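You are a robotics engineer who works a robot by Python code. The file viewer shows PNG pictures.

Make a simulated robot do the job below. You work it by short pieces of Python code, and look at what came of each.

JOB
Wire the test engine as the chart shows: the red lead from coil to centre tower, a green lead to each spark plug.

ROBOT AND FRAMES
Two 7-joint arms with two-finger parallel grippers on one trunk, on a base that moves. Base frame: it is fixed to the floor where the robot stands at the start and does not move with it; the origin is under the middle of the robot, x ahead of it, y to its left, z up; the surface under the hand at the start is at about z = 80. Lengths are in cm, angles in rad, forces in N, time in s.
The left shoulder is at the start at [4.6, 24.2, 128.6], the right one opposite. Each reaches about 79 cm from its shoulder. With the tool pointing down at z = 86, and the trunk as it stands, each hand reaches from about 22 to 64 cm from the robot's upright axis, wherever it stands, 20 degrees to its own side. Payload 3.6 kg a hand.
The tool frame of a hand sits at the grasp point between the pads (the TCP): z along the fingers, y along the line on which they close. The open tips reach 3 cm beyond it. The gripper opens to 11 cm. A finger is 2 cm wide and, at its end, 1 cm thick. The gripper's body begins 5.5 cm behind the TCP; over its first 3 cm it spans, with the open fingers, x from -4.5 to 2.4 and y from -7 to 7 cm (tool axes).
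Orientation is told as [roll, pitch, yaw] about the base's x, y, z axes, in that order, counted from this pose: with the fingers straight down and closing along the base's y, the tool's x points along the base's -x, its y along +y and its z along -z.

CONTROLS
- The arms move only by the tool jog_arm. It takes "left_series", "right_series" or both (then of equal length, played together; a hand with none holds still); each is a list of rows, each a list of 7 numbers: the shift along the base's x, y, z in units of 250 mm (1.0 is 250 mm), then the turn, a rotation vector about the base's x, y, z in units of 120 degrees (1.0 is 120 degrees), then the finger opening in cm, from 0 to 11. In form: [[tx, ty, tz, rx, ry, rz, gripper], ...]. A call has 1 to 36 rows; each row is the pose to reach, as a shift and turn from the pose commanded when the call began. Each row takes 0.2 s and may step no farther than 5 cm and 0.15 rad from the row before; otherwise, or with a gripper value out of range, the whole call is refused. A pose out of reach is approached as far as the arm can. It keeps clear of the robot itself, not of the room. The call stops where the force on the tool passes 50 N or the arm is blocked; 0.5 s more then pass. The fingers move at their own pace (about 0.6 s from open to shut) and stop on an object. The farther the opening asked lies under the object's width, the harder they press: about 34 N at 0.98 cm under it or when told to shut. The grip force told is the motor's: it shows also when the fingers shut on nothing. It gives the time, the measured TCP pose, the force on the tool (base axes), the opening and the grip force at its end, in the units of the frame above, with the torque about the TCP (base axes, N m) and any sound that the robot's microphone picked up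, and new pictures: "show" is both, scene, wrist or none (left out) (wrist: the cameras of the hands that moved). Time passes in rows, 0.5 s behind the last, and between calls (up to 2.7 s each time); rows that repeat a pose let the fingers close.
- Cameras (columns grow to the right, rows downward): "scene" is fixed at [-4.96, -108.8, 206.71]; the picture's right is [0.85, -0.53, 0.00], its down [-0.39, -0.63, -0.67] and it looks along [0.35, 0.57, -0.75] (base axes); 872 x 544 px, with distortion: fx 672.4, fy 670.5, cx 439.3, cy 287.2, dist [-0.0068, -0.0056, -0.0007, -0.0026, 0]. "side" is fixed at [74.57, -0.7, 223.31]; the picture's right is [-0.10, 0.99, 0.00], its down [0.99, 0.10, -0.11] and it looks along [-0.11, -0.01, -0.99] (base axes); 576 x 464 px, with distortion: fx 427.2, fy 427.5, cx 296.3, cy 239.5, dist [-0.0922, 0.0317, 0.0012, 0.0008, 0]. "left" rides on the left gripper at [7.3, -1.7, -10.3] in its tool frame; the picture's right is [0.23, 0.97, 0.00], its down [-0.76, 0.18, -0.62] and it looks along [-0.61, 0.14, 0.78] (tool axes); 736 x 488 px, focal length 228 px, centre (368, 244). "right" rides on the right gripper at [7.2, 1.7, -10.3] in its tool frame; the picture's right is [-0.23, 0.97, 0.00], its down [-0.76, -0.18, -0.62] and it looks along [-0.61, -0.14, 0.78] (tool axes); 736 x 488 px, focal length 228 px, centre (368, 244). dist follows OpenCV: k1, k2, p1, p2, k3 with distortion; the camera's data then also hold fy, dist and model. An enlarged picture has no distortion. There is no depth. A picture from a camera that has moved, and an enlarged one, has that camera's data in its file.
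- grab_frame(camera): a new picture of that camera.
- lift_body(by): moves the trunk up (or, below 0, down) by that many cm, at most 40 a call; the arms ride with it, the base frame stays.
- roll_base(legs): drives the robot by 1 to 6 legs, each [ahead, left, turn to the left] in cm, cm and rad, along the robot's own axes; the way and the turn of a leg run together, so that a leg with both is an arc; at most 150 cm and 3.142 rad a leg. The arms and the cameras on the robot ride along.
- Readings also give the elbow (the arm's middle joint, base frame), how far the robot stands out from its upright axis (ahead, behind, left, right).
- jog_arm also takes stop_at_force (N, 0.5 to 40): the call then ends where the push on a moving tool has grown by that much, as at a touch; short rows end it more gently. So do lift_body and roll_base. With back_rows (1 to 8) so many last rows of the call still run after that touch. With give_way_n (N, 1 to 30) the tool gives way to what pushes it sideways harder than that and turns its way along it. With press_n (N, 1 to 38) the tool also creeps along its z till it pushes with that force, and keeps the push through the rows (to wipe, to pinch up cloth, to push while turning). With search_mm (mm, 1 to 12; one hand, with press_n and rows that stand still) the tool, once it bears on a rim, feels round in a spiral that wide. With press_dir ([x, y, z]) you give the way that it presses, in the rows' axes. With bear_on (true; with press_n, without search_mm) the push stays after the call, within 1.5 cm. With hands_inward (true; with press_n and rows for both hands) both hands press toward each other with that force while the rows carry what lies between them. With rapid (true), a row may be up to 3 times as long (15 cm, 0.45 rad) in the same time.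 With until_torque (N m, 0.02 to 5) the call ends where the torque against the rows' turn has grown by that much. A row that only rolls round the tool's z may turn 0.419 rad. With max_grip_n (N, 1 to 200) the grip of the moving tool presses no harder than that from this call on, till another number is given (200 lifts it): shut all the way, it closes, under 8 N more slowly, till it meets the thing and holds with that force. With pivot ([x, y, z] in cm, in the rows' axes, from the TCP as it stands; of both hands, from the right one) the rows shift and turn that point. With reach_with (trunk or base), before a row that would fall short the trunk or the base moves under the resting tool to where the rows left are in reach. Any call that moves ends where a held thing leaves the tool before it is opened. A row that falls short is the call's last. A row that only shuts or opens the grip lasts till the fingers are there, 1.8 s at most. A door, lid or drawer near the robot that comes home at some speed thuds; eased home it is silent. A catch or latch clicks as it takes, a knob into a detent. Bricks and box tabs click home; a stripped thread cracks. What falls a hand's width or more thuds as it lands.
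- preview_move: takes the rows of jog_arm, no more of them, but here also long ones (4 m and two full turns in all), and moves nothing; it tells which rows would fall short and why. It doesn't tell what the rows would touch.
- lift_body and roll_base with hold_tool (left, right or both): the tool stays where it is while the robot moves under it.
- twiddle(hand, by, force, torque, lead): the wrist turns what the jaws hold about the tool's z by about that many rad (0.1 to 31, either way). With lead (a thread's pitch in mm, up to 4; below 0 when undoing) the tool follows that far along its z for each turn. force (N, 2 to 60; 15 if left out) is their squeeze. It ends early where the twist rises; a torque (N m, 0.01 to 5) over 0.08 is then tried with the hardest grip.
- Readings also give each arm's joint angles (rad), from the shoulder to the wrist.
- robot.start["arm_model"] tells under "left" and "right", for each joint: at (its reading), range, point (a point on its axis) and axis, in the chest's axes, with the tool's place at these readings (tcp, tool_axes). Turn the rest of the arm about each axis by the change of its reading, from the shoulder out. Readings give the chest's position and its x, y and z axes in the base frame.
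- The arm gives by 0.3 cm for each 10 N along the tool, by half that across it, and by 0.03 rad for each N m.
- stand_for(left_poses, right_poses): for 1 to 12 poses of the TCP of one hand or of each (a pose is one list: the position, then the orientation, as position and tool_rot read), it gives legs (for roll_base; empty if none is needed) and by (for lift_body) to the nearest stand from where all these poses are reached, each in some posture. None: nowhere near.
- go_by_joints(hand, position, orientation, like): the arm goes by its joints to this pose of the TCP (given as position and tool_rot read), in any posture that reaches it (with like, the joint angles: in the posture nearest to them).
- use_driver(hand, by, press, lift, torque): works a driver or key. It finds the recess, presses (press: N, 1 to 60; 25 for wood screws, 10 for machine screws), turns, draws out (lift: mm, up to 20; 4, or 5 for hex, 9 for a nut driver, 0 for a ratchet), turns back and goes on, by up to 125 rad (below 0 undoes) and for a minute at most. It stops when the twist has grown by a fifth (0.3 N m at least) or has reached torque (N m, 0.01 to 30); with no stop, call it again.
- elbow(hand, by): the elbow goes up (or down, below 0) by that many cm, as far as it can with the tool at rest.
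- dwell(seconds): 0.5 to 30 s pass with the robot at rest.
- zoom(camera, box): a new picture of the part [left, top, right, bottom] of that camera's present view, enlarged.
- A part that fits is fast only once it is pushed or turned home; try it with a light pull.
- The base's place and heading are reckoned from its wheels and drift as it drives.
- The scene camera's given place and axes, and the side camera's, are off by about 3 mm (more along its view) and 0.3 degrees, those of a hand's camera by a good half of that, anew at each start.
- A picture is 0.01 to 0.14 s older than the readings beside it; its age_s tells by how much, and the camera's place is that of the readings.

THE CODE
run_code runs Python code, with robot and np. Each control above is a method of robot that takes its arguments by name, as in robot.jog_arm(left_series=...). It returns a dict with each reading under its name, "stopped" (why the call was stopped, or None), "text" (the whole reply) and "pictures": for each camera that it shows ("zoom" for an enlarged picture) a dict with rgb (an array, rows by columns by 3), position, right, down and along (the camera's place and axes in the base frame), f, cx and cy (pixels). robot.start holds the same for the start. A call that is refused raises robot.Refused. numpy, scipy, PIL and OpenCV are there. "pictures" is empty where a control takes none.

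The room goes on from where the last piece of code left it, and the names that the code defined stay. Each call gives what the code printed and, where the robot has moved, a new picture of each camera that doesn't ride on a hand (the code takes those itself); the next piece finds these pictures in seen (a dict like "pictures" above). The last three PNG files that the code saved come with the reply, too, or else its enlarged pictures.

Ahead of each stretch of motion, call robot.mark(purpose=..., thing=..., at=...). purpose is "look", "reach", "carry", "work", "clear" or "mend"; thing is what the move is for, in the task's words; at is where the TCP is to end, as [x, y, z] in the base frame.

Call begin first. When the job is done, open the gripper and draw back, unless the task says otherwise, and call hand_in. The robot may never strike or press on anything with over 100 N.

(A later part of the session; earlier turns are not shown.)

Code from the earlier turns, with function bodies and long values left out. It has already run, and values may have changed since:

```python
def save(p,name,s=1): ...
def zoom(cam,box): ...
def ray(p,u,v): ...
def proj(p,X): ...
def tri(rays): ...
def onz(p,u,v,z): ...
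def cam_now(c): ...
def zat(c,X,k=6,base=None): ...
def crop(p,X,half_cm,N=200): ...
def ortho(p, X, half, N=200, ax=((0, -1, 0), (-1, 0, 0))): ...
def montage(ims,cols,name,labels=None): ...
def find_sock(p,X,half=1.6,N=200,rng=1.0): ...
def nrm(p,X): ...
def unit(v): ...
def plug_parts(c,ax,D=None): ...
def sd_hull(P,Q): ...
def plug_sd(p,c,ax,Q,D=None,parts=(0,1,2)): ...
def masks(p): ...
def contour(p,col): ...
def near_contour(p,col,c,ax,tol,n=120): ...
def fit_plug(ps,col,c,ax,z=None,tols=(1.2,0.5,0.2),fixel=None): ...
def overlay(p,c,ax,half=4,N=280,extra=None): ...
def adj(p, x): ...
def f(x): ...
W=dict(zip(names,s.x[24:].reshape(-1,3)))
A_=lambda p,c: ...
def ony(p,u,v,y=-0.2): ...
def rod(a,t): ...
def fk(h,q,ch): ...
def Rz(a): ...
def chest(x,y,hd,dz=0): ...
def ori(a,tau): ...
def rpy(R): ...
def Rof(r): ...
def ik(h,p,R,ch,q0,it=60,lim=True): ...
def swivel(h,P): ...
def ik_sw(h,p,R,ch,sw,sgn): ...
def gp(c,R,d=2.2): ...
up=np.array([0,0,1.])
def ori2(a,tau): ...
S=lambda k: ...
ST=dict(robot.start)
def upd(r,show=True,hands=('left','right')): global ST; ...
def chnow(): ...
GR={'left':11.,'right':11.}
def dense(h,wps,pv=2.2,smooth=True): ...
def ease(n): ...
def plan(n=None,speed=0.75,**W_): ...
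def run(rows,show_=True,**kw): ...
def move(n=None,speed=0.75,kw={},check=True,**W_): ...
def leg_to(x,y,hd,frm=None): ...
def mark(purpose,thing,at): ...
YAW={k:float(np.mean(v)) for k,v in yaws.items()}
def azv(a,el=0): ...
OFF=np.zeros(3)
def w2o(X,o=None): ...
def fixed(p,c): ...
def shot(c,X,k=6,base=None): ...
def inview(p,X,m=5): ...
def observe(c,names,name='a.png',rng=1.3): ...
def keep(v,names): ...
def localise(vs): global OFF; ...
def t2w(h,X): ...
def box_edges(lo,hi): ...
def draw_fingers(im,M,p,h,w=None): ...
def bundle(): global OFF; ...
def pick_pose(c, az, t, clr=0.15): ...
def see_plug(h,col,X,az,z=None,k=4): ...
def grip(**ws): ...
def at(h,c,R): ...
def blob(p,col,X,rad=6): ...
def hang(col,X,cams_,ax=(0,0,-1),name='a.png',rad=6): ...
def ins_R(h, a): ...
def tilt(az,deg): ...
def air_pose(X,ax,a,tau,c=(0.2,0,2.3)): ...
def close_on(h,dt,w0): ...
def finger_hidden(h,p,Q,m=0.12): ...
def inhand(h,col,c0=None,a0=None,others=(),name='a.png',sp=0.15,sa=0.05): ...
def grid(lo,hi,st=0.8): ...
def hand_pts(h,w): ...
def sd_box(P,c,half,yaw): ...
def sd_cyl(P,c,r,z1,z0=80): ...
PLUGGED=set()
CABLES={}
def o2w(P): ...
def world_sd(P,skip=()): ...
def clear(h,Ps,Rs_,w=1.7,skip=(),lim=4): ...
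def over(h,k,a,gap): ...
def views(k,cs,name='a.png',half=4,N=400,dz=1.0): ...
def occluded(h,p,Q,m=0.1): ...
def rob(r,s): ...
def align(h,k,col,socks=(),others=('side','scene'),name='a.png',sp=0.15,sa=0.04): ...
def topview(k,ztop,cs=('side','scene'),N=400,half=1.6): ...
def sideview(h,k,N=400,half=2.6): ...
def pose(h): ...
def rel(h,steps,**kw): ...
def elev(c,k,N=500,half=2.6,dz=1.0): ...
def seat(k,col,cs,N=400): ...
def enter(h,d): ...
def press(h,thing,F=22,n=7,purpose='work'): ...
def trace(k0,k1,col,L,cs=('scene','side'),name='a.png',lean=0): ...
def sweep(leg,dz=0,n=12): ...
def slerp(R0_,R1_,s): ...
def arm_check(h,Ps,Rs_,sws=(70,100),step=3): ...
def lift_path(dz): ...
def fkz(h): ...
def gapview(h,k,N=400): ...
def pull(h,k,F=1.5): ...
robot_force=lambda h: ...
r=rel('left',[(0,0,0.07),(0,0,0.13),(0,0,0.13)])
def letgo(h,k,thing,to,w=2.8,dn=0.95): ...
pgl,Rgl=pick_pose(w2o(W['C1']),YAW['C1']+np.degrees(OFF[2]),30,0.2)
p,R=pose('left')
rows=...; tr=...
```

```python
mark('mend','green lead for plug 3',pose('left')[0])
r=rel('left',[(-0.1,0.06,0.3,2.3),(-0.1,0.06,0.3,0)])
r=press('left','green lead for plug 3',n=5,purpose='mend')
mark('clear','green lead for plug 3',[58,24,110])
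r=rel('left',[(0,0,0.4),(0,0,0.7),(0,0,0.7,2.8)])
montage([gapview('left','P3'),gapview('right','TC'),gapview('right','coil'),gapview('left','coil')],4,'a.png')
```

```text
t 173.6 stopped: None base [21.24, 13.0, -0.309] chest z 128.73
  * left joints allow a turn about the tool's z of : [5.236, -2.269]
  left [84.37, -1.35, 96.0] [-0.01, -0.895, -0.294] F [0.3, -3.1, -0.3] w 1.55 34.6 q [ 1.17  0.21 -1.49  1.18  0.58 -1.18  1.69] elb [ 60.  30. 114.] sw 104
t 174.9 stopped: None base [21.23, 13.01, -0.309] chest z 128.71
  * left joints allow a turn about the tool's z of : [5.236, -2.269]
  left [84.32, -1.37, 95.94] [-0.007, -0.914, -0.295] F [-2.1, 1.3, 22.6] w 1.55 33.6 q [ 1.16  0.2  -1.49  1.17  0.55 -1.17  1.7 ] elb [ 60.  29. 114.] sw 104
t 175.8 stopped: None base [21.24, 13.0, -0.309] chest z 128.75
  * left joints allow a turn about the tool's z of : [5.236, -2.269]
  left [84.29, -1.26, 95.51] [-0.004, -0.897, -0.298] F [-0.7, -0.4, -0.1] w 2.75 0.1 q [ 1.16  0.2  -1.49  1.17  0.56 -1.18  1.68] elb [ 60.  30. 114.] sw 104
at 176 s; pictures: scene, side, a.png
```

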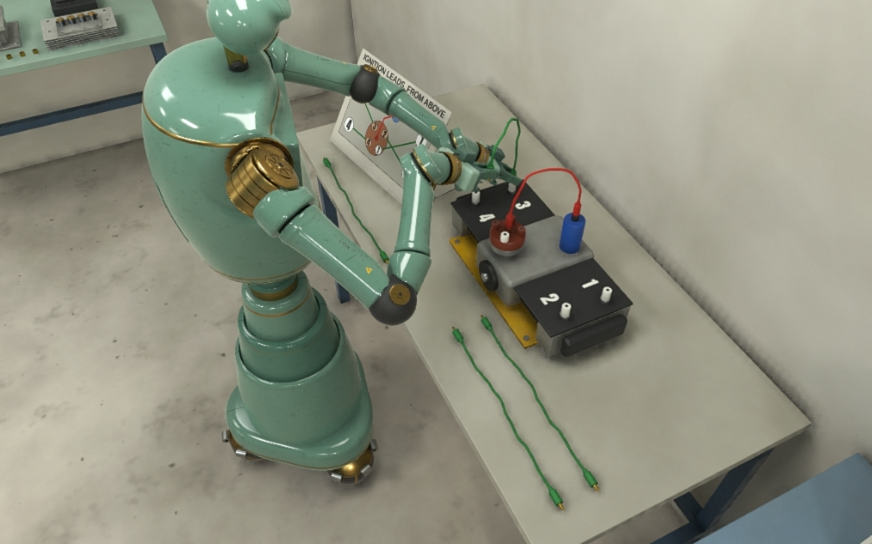

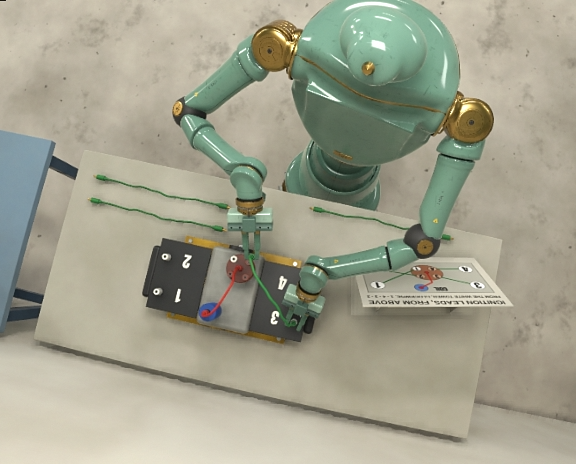

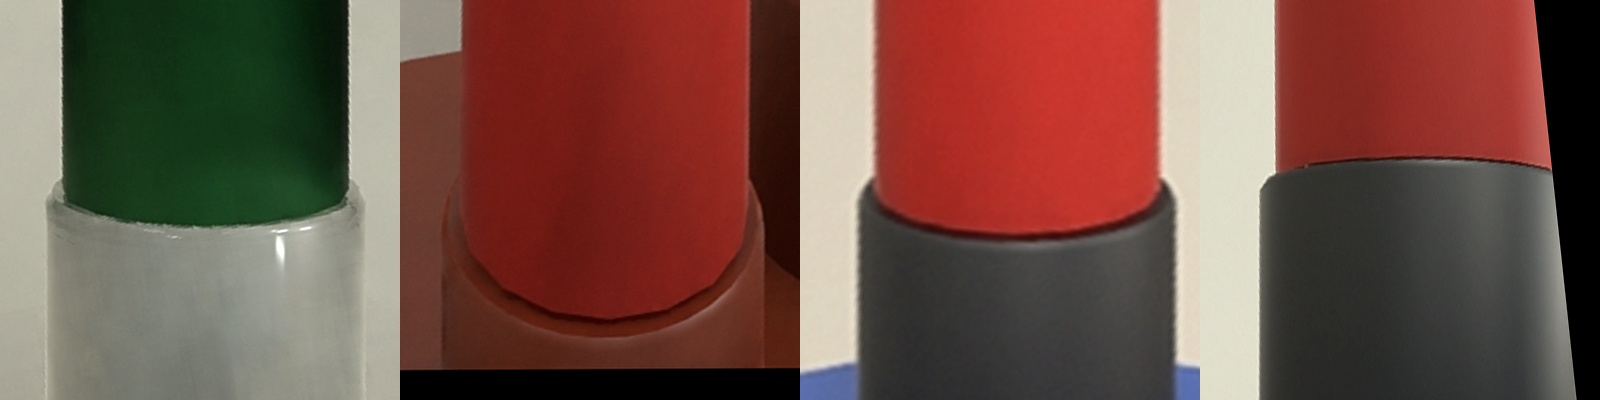

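```python
p,R=pose('left'); pr,Rr=over('right','T3',138,0.8); p2,R2=pose('right')
LW=[(p-R[:,2]*8+[0,0,0.7],R,3.6),(np.array([68,7,101.]),slerp(R,Rgl,0.12)),(np.array([57,27,92.]),slerp(R,Rgl,0.55)),(pgl+[0,0,4],Rgl)]
rows,tr=plan(left=LW,speed=0.85)
print(len(rows['left_series']),robot.preview_move(**rows)['text']); clear('left',*tr['left'],w=3.6); arm_check('left',*tr['left'],sws=(80,105),step=4)
# right waits for the left to leave, then turns in
def delayed(h,wps,n,start):
    rw,t=plan(n=n-start,**{h:wps}); return [[0,0,0,0,0,0,GR[h]]]*start+rw[h+'_series'],t[h]
n=len(rows['left_series'])
rows['right_series'],trr=delayed('right',[(pr+[-0.8,1.2,4],Rr),(pr,Rr)],n,10)
print(robot.preview_move(**rows)['text']); clear('right',*trr); clear('right',[pr-2.2*up],[Rr]); clear('right',[pr-2.2*up],[Rr],w=2.1); arm_check('right',*trr,sws=(90,115),step=5)
pgr,Rgr=pick_pose(w2o(W['C0']),YAW['C0']+np.degrees(OFF[2]),30,0.2); arm_check('right',[pgr],[Rgr],sws=(60,90,115)); print(ik_sw('right',pgr,Rgr,chnow(),90,-1))
```

```text
26 every row is in reach
left clearance [('fing-P3', 0.8), ('cam-P4', 2.7), ('fing-engine', 4.0)]
left sw 80 [[1.2, 0.7, -1.1, 1.9], [1.6, 0.9, -1.4, 2.1], [2.2, 1.0, -1.6, 2.1], [2.4, 1.1, -1.6, 1.5], [2.3, 1.2, -1.7, 0.9], [2.2, 1.3, -2.0, 0.5], [2.2, 1.2, -2.0, 0.4]] []
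left sw 105 [[1.2, 0.6, -1.2, 1.7], [1.6, 0.7, -1.6, 1.8], [2.2, 1.0, -1.9, 1.8], [2.4, 1.1, -1.9, 1.3], [2.3, 1.3, -2.1, 0.7], [2.2, 1.2, -2.3, 0.3], [2.2, 1.2, -2.3, 0.2]] []
every row is in reach
right clearance [('fing-TC', 0.4), ('fing-cableR', 0.8), ('fing-T3', 2.5), ('fing-T4', 3.4), ('fing-T2', 3.5)]
right clearance [('fing-T3', 0.3), ('fing-TC', 0.4), ('fing-cableR', 1.4), ('fing-T4', 1.4), ('fing-cap', 2.0), ('fing-T2', 2.4), ('fing-T1', 3.6)]
right clearance [('fing-TC', 0.2), ('fing-T3', 0.3), ('fing-cableR', 1.2), ('fing-T4', 1.4), ('fing-cap', 2.0), ('fing-T2', 2.3), ('fing-T1', 3.4)]
right sw 90 [[2.2, 0.7, -1.2, 1.7], [2.1, 0.7, -1.6, 2.1], [1.8, 1.0, -2.1, 2.6], [1.6, 0.9, -2.1, 2.6]] []
right sw 115 [[2.2, 0.8, -1.4, 1.3], [2.1, 0.6, -1.7, 1.7], [1.8, 0.7, -2.2, 2.2], [1.6, 0.6, -2.1, 2.3]] []
right sw 60 [[1.4, 2.0, -1.6, 0.6]] []
right sw 90 [[1.4, 1.8, -2.0, 0.7]] []
right sw 115 [[1.4, 1.7, -2.4, 0.8]] []
[ 1.16  -0.187 -2.081  1.389  1.825 -2.019  0.713]
at 176 s; pictures: scene, side
```

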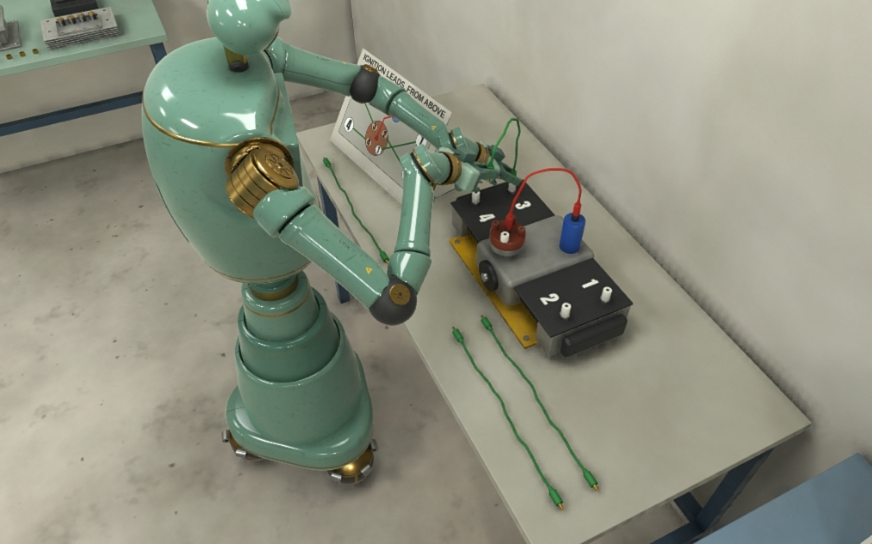

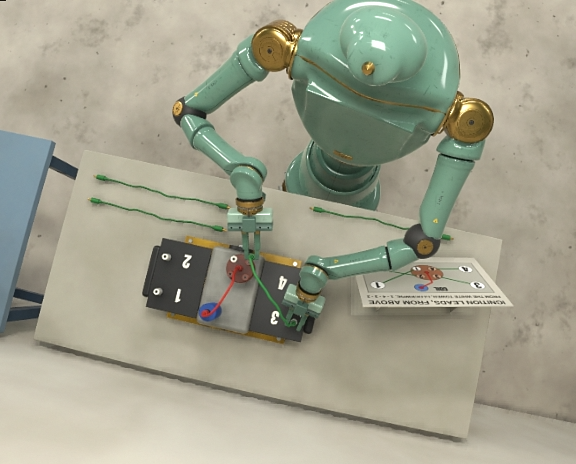

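```python
pr=pr+azv(45)*0.15+[0,0,0.2]
rows['right_series'],trr=delayed('right',[(pr+[-0.8,1.4,4],Rr),(pr,Rr)],n,10)
mark('carry','green lead for plug 3',pr)
r=run(rows)
dr,ar=align('right','T3','g',['T3','T4','T1','T2'],name='b.png')
montage(topview('T3',W['T3'][2]+dr[2]+4.15)+[sideview('right','T3')],3,'a.png')
```

```text
t 181.5 stopped: None base [21.24, 13.01, -0.309] chest z 128.68
  * left joints allow a turn about the tool's z of : [3.491, -2.443]
  * right joints allow a turn about the tool's z of : [1.571, -5.934]
  left [53.93, 46.08, 87.3] [-0.001, 0.527, -1.691] F [0.8, -0.2, 0.9] w 3.67 0.0 q [ 0.95  1.28 -1.84  2.22  1.26 -1.87  0.45] elb [ 50.  60. 120.] sw 67
  right [71.99, -15.33, 102.74] [-0.015, -1.122, -0.723] F [-0.6, -0.1, 0.0] w 1.54 34.0 q [ 0.74  0.18 -0.96  1.63  0.18 -1.94  1.88] elb [ 37. -21. 105.] sw 140
T3 [-0.328 -0.232] 5.8; T4 [-0.36 -0.2 ] 16.2; T1 [-0.36  -0.216] 12.8; T2 [ 0.248 -0.84 ] 4.5; 
 right in hand [-0.1    0.017  2.583] 64.7 -0.4 delta [0.353 0.214 0.002] [150, 44, 150] | tip-socket [0.365 0.114 1.   ] axis [-0.015 -0.006 -1.   ]
picture right [-0.742 -0.67   0.   ]
at 182 s; pictures: scene, side, b.png, a.png
```

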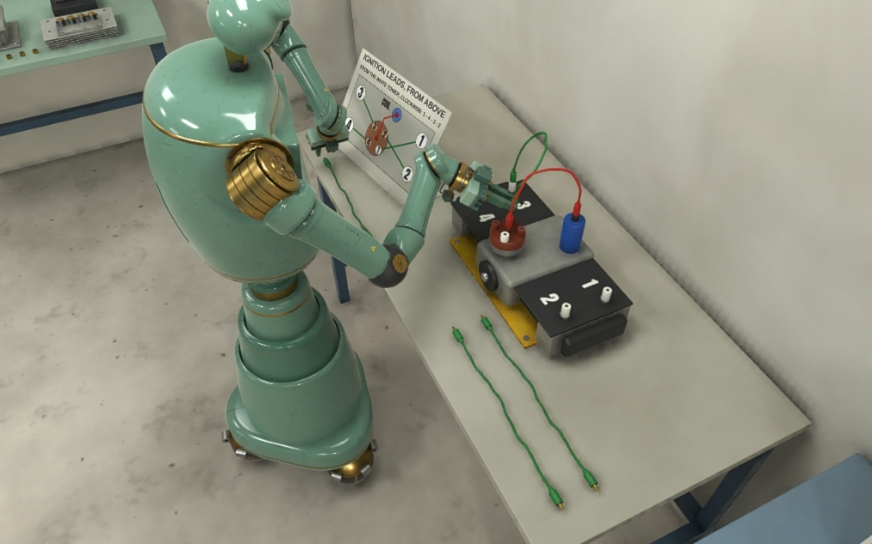

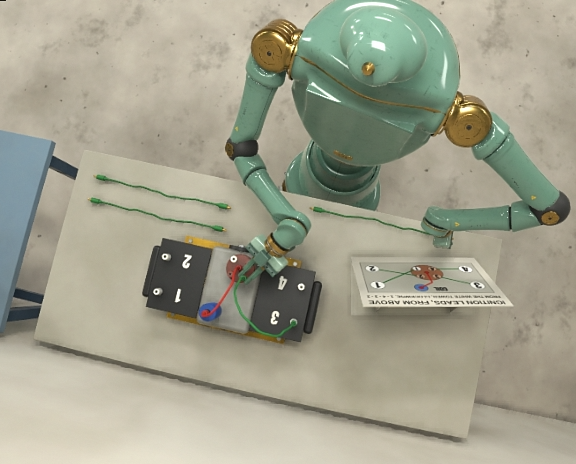

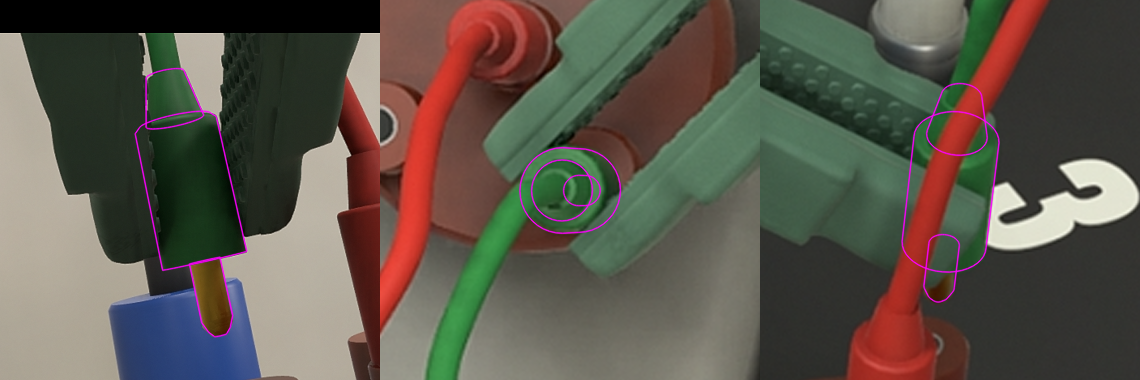

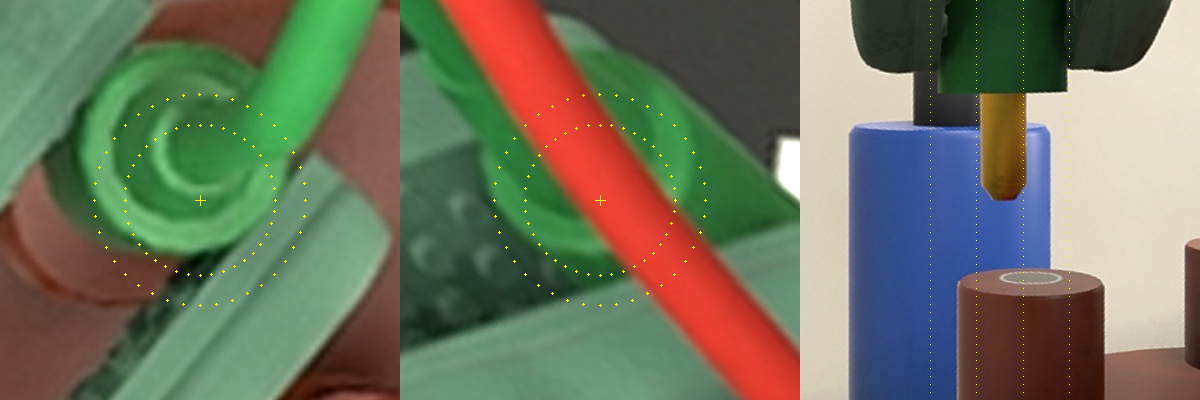

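```python
r=enter('right',[0.37,0.12,0.9])
dr,ar=align('right','T3','g',['T4','T1'],name='b.png')
montage(topview('T3',W['T3'][2]+dr[2]+4.15)+[sideview('right','T3')],3,'c.png')
if np.linalg.norm(dr[:2])<0.13:
    r=press('right','green lead for plug 3',n=7)
    if 'snap' in str(r.get('heard')): r=pull('right','T3')
    else: montage([sideview('right','T3')],1,'a.png')
```

```text
t 182.4 stopped: None base [21.24, 13.01, -0.309] chest z 128.68
  * right joints allow a turn about the tool's z of : [1.571, -5.934]
  right [71.65, -15.45, 101.99] [-0.017, -1.122, -0.722] F [0.0, 0.8, -0.8] w 1.54 34.1 q [ 0.72  0.19 -0.96  1.64  0.17 -1.93  1.89] elb [ 36. -21. 105.] sw 140
T4 [-0.12  -0.488] 14.7; T1 [-0.136 -0.776] 9.1; 
 right in hand [-0.141  0.035  2.581] 63.5 -0.6 delta [ 0.362  0.04  -0.093] [150, 31, 149] | tip-socket [-0.004 -0.011  0.355] axis [-0.002 -0.022 -1.   ]
picture right [-0.731 -0.682  0.   ]
t 184.4 stopped: None base [21.24, 13.0, -0.309] chest z 128.75
  * left_mean force : [-0.12, 0.43, -0.21]
  * right_mean force : [1.08, 0.13, 13.49]
  * right joints allow a turn about the tool's z of : [1.571, -5.934]
  * heard : snap
  right [71.67, -15.45, 100.17] [0.005, -1.143, -0.739] F [1.0, -0.1, 17.6] w 1.54 34.1 q [ 0.7   0.2  -1.    1.6   0.11 -1.86  1.92] elb [ 36. -21. 104.] sw 139
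t 186.7 stopped: None base [21.24, 13.01, -0.309] chest z 128.7
  * right joints allow a turn about the tool's z of : [1.571, -5.934]
  right [71.67, -15.52, 100.38] [-0.007, -1.11, -0.725] F [-2.1, 2.5, -10.6] w 1.54 33.8 q [ 0.7   0.2  -0.97  1.61  0.14 -1.88  1.89] elb [ 36. -21. 105.] sw 140
torque [0.31, 0.23, 0.04]
at 187 s; pictures: scene, side, b.png, c.png, a.png
```

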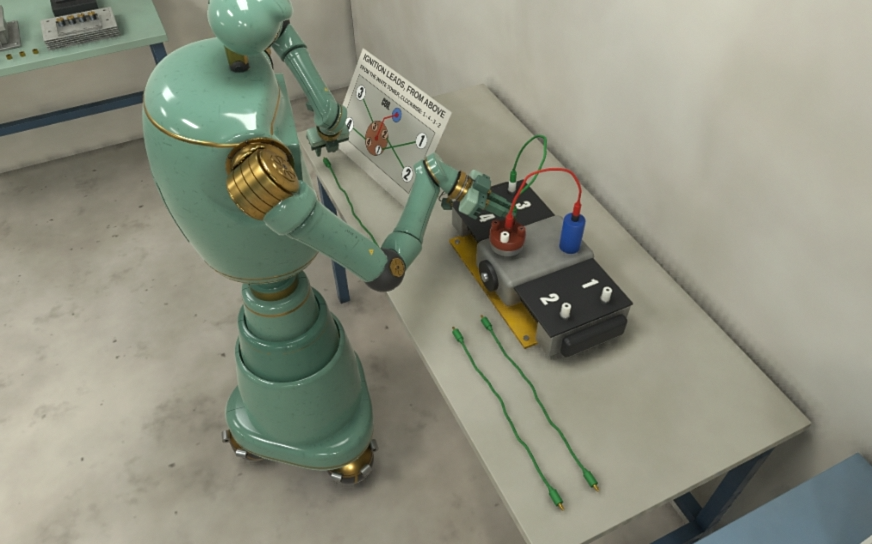

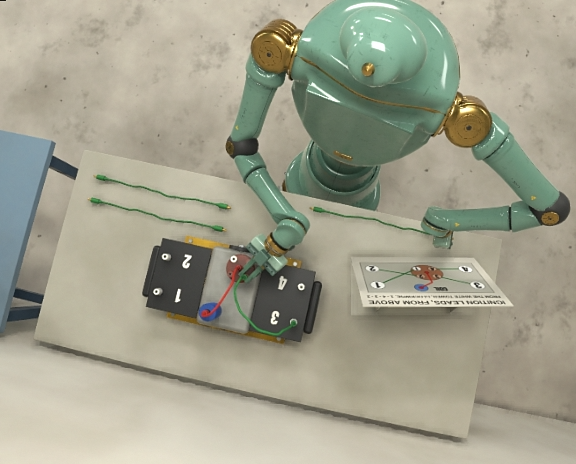

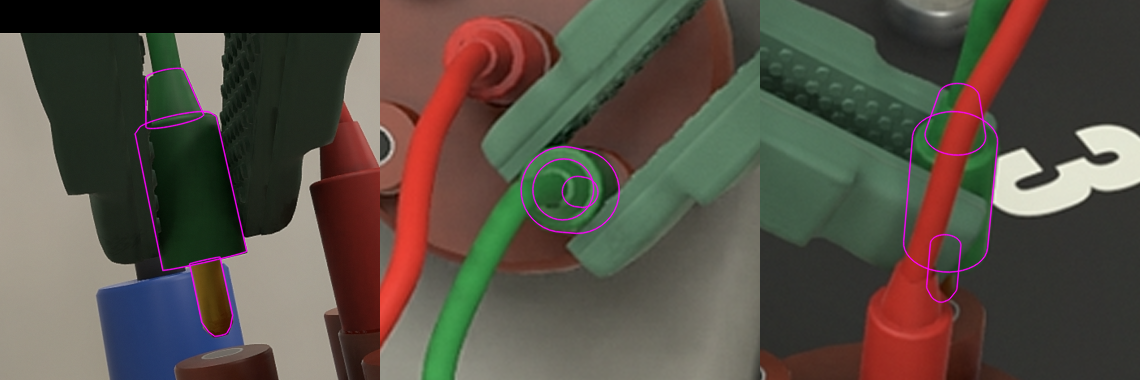

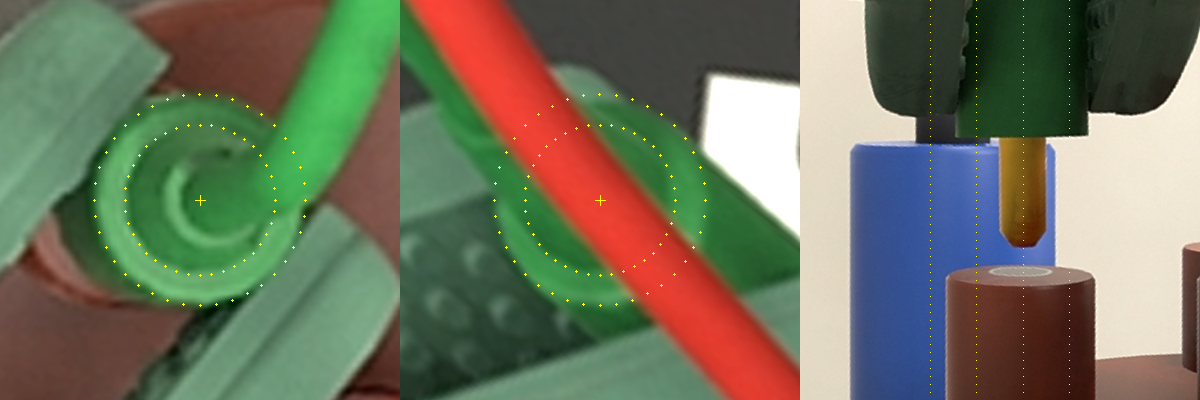

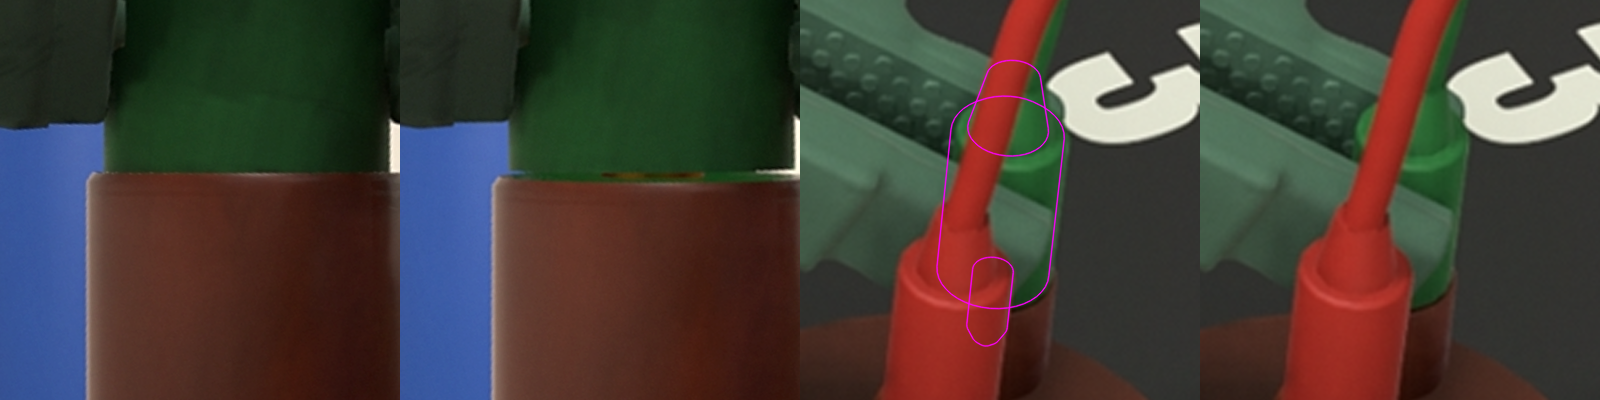

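```python
def letgo(h,k,thing,to,rise,w=2.8,repress=True):
    if repress:
        r=rel(h,[press.ff*0.3+[0,0,-rise*0.6],press.ff*0.6+[0,0,-rise],press.ff*0.6+[0,0,-rise]]); e=0.6*rise
    else: e=-0.15
    mark('clear',thing,to)
    r=rel(h,[(0,0,e),(0,0,e),(0,0,e,w)]); PLUGGED.add(k)
    montage([gapview(h,k),sideview(h,k)]+topview(k,W[k][2]+2.75,('side',),half=4.5),3,'c.png')
letgo('right','T3','green lead for plug 3',pgr+[0,0,4],1.25,w=2.15)
p,R=pose('right'); back=unit(np.r_[-R[:2,2],0])
RW=[(p+back*4+[0,0,1.2],R,2.15),(p+back*8+[0,0,3],R,2.6),(np.array([56,-1,101.]),slerp(R,Rgr,0.45),3.6),(pgr+[0,0,4],Rgr)]
rows,tr=plan(right=RW,speed=0.85)
print(len(rows['right_series']),robot.preview_move(**rows)['text']); clear('right',*tr['right'],w=2.15); arm_check('right',*tr['right'],sws=(100,135),step=4)
```

```text
t 187.4 stopped: None base [21.23, 13.01, -0.309] chest z 128.75
  * right joints allow a turn about the tool's z of : [1.571, -5.934]
  right [71.56, -15.5, 100.19] [0.0, -1.138, -0.737] F [-3.4, 3.0, 12.6] w 1.54 33.5 q [ 0.7   0.2  -0.99  1.59  0.1  -1.86  1.91] elb [ 36. -21. 105.] sw 140
t 188.6 stopped: None base [21.24, 13.0, -0.309] chest z 128.69
  * left_mean force : [0.03, 0.14, 0.01]
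  * right_mean force : [-0.05, 1.04, 0.0]
  * right joints allow a turn about the tool's z of : [1.571, -5.934]
  right [71.64, -15.64, 100.16] [-0.005, -1.126, -0.73] F [0.0, 0.1, -0.1] w 2.14 0.0 q [ 0.7   0.2  -0.98  1.6   0.12 -1.87  1.9 ] elb [ 36. -21. 104.] sw 140
picture right [-0.735 -0.679  0.   ]
31 right hand would fall short: row 18, 19, 20, 21, 22, 23, 24, 25, 26, 27, 28, 29, 30, 31 (row 18: the arm would meet the robot's body; short by 1.3 cm and 0.105 rad; another posture of the arm reaches the last pose; with reach_with the robot looks for a place from which the rows are in reach)
right clearance [('fing-TC', 0.0), ('fing-T3', 0.0), ('fing-T4', 0.9), ('fing-cableR', 1.2), ('fing-cap', 1.8), ('fing-T2', 2.0), ('fing-T1', 3.1)]
right sw 100 [[1.6, 0.7, -2.1, 2.5], [1.9, 1.1, -2.5, 2.8], [2.0, 1.3, -2.5, 2.5], [2.1, 1.6, -2.5, 2.2], [2.0, 1.7, -2.4, 1.7], [1.8, 1.8, -2.3, 1.3], [1.6, 1.9, -2.3, 1.0], [1.5, 1.9, -2.3, 0.9]] []
right sw 135 [[1.6, 0.2, -2.0, 2.0], [1.9, 0.5, -2.4, 2.2], [2.0, 0.8, -2.6, 2.0], None, None, None, None, None] []
at 189 s; pictures: scene, side, c.png
```

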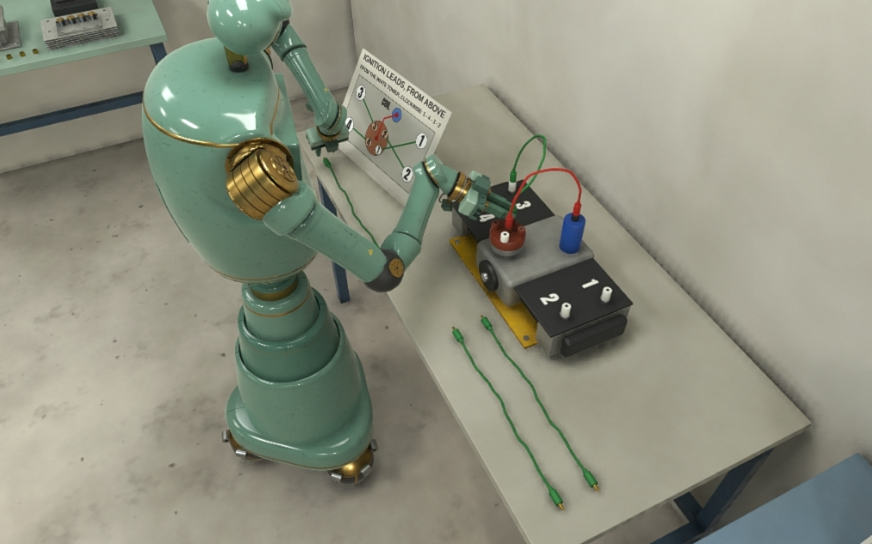

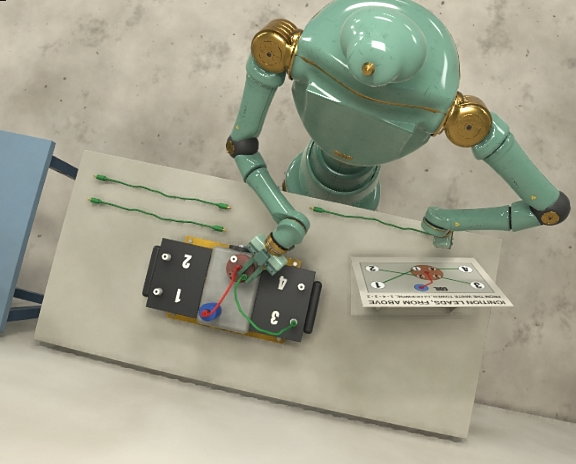

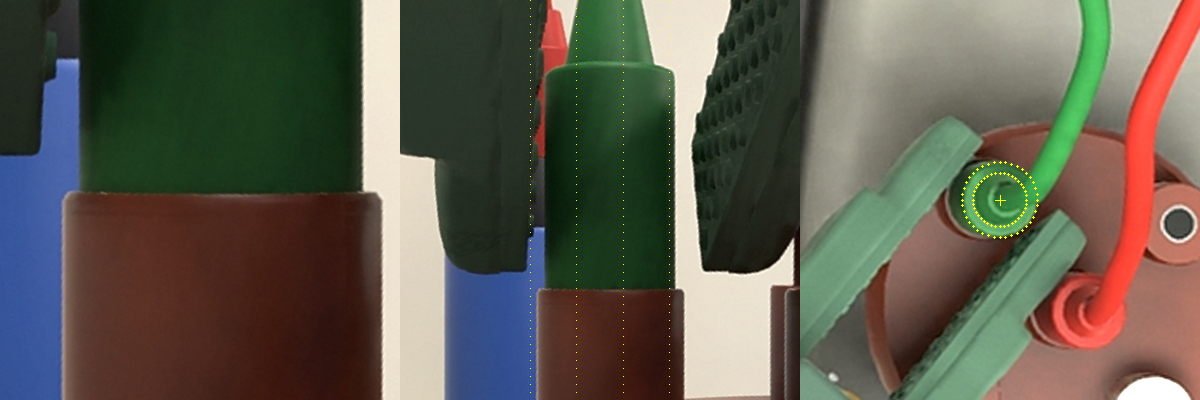

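```python
Rm=ori(170,45)
r=move(right=[(p+back*4+[0,0,1.2],R,2.15),(np.array([62,-9,105.]),Rm,3.6)])
mark('reach','green lead for plug 4',pgr)
r=upd(robot.elbow(hand='right',by=20),hands=('right',))
p,R=pose('right')
rows,tr=plan(right=[(np.array([53,0,98.]),slerp(R,Rgr,0.6),3.6),(pgr+[0,0,4],Rgr)],speed=0.85)
t=robot.preview_move(**rows)['text']; print(len(rows['right_series']),t); clear('right',*tr['right'],w=3.6)
CABLES['3']=trace('T3','P3','g',40,('scene','side'),lean=-35)
```

```text
t 191.0 stopped: None base [21.24, 13.01, -0.309] chest z 128.71
  * right joints allow a turn about the tool's z of : [1.396, -5.76]
  right [62.06, -8.84, 105.0] [0.001, -0.785, -0.18] F [-1.1, 0.0, -0.4] w 3.44 0.0 q [ 0.57  0.32 -0.8   2.2   0.79 -2.11  1.5 ] elb [ 31. -24. 103.] sw 146
t 192.7 stopped: None base [21.23, 13.0, -0.309] chest z 128.68
  right [62.08, -8.89, 105.02] [0.003, -0.785, -0.182] F [0.2, -0.1, -0.9] w 3.44 0.0 q [ 1.43  0.59 -1.71  2.2   1.02 -1.76  2.14] elb [ 39. -34. 122.] sw 91
23 every row is in reach
right clearance []
[[73.7, -16.0, 101.6], [75.8, -16.9, 106.1], [79.2, -16.5, 109.7], [82.8, -14.2, 112.0], [85.9, -10.3, 112.3], [87.5, -6.2, 110.1], [87.1, -3.1, 106.3], [86.3, -1.3, 101.7], [85.8, -0.5, 96.8]]
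at 193 s; pictures: scene, side, a.png
```

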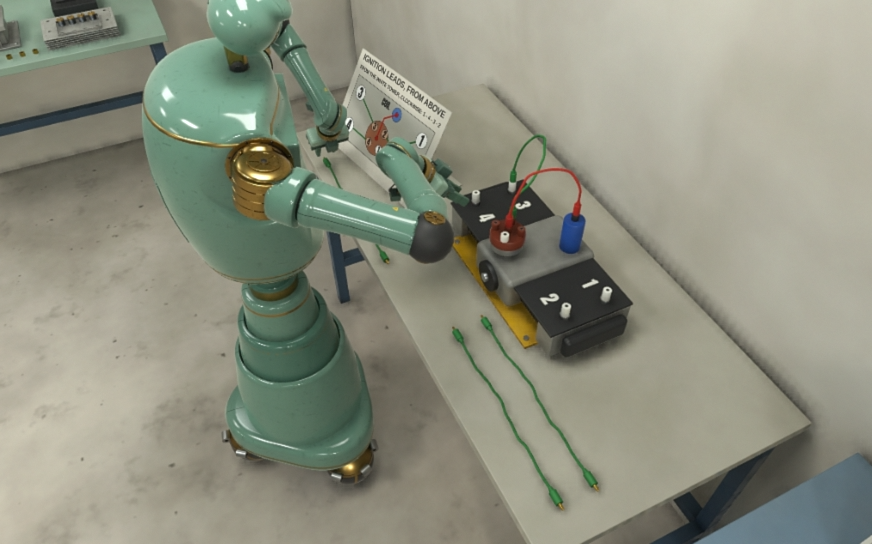

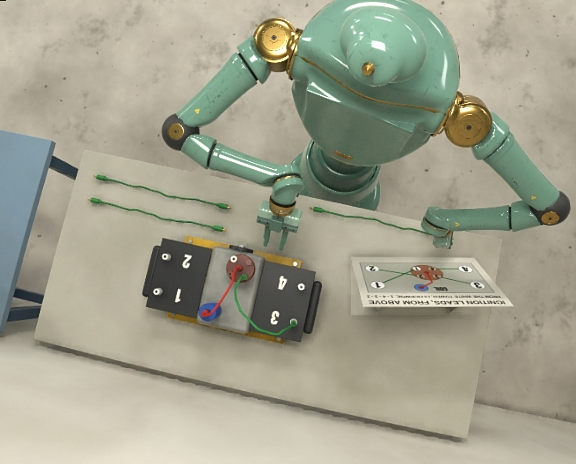

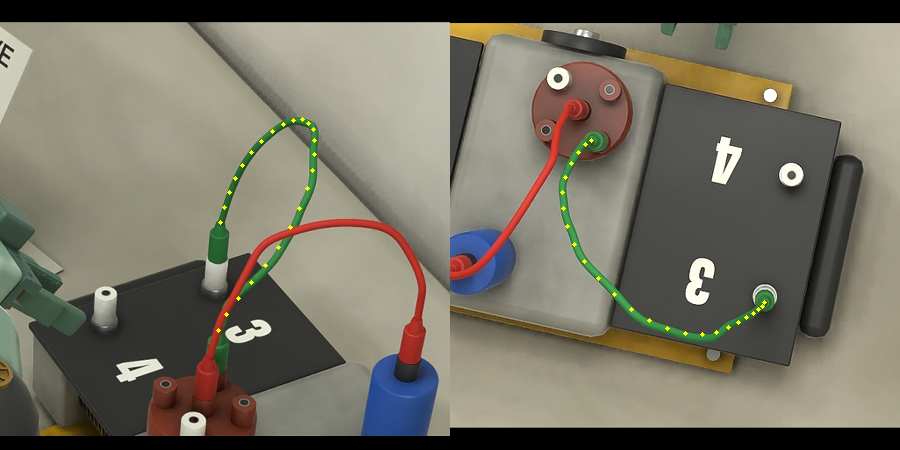

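```python
r=run(rows)
cr,azr,im1=see_plug('right','g',w2o(W['C0']),YAW['C0']-0.8)
cl,azl,im2=see_plug('left','g',w2o(W['C1']),YAW['C1']-0.8)
montage([im1,im2],2,'a.png')
def pick2(c,az,t=30,clr=0.2): return pick_pose(c-0.25*azv(az),az,t,clr)
pgr,Rgr=pick2(cr,azr); pgl,Rgl=pick2(cl,azl); want=Rgr.T@(cr-pgr); print(want)
rows,tr=plan(right=[(pgr,Rgr)],left=[(pgl,Rgl)],n=6); print(robot.preview_move(**rows)['text'])
for h in tr: clear(h,*tr[h],w=3.6)
```

```text
t 197.7 stopped: None base [21.24, 13.01, -0.309] chest z 128.68
  * right joints allow a turn about the tool's z of : [2.269, -4.014]
  right [48.82, 4.15, 87.42] [0.006, 0.521, 1.456] F [-0.5, 0.4, -1.6] w 3.44 0.0 q [ 1.29 -0.18 -2.07  1.53  1.96 -2.05  0.79] elb [ 47. -12. 117.] sw 85
right plug [48.457  3.187 80.833] -97.1 0.007 free [48.46   3.185 80.785] 0.007
left plug [54.199 47.129 80.83 ] 82.8 0.006 free [54.198 47.129 80.833] 0.007
[-0.047  0.     2.8  ]
every row is in reach
right clearance [('fing-table', 0.2)]
left clearance [('fing-table', 0.2)]
at 198 s; pictures: scene, side, a.png
```

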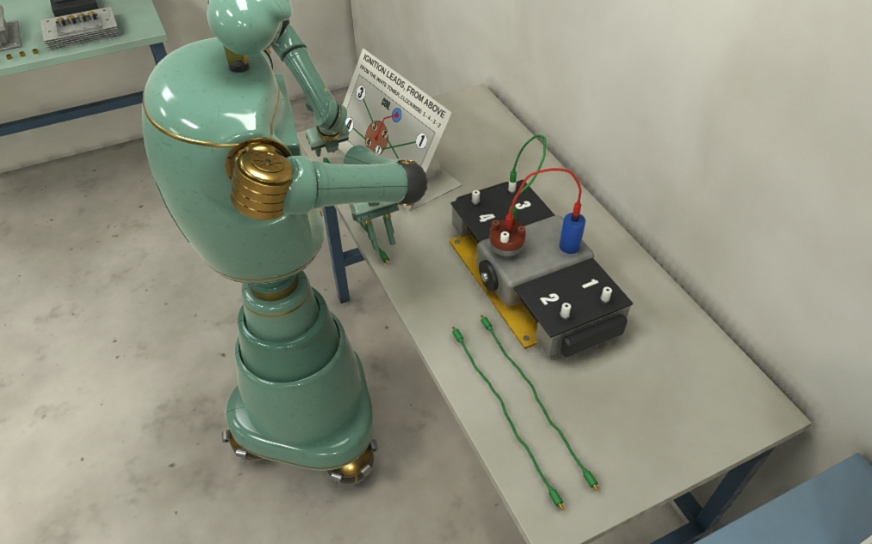

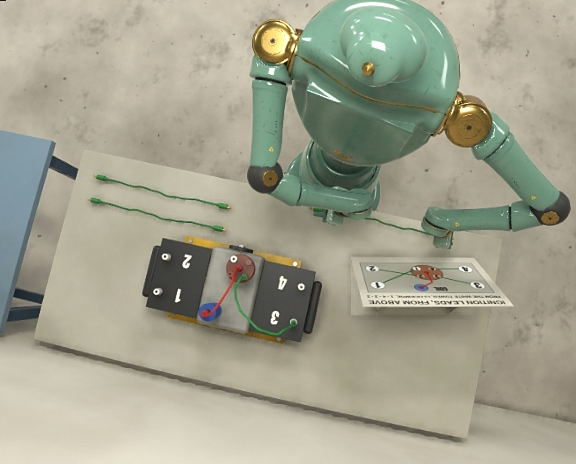

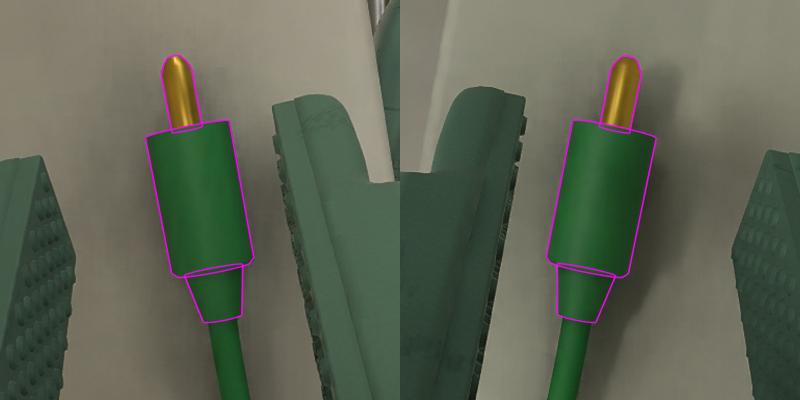

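```python
def pick_both(cr,azr,cl,azl,t=30,clr=0.14):
    pgr,Rgr=pick2(cr,azr,t,clr); pgl,Rgl=pick2(cl,azl,t,clr); want=Rgr.T@(cr-pgr)
    r=move(right=[(pgr,Rgr)],left=[(pgl,Rgl)],n=6,kw=dict(stop_at_force=7)); ct={}
    for h,c,az in (('right',cr,azr),('left',cl,azl)):
        c1,_,_=see_plug(h,'g',c,az); p,R=pose(h); ct[h]=R.T@(c1-p); print('in tool',ct[h],'want',want)
    if r['stopped'] is None and all(np.linalg.norm(v-want)<0.35 for v in ct.values()):
        grip(right=0,left=0)
        for h,nm in (('right','a.png'),('left','b.png')): inhand(h,'g',[ct[h][0],0,ct[h][2]],azv(t)[[0,2,1]],others=(),name=nm,sp=0.07,sa=0.02)
pick_both(cr,azr,cl,azl)
```

```text
t 200.0 stopped: None base [21.24, 13.01, -0.309] chest z 128.69
  * left joints allow a turn about the tool's z of : [3.491, -2.618]
  * right joints allow a turn about the tool's z of : [2.269, -3.84]
  right [48.45, 4.49, 83.2] [0.001, 0.525, 1.452] F [0.1, 0.3, -0.6] w 3.44 0.0 q [ 1.18 -0.2  -2.11  1.4   1.84 -2.    0.73] elb [ 46. -11. 113.] sw 88
  left [53.99, 45.79, 83.1] [0.0, 0.528, -1.699] F [-0.3, 0.5, 2.1] w 3.65 0.0 q [ 0.88  1.19 -1.86  2.09  1.16 -1.77  0.43] elb [ 50.  58. 118.] sw 65
right plug [48.406  3.159 80.832] -97.0 0.011 free [48.421  3.137 80.675] 0.005
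in tool [ 0.066 -0.127  2.666] want [0.013 0.    2.765]
left plug [53.385 47.409 80.829] 65.2 0.068 free [53.403 47.496 80.723] 0.074
in tool [ 0.183 -0.767  2.705] want [0.013 0.    2.765]
at 200 s; pictures: scene, side, 706_zoom.png, 709_zoom.png
```

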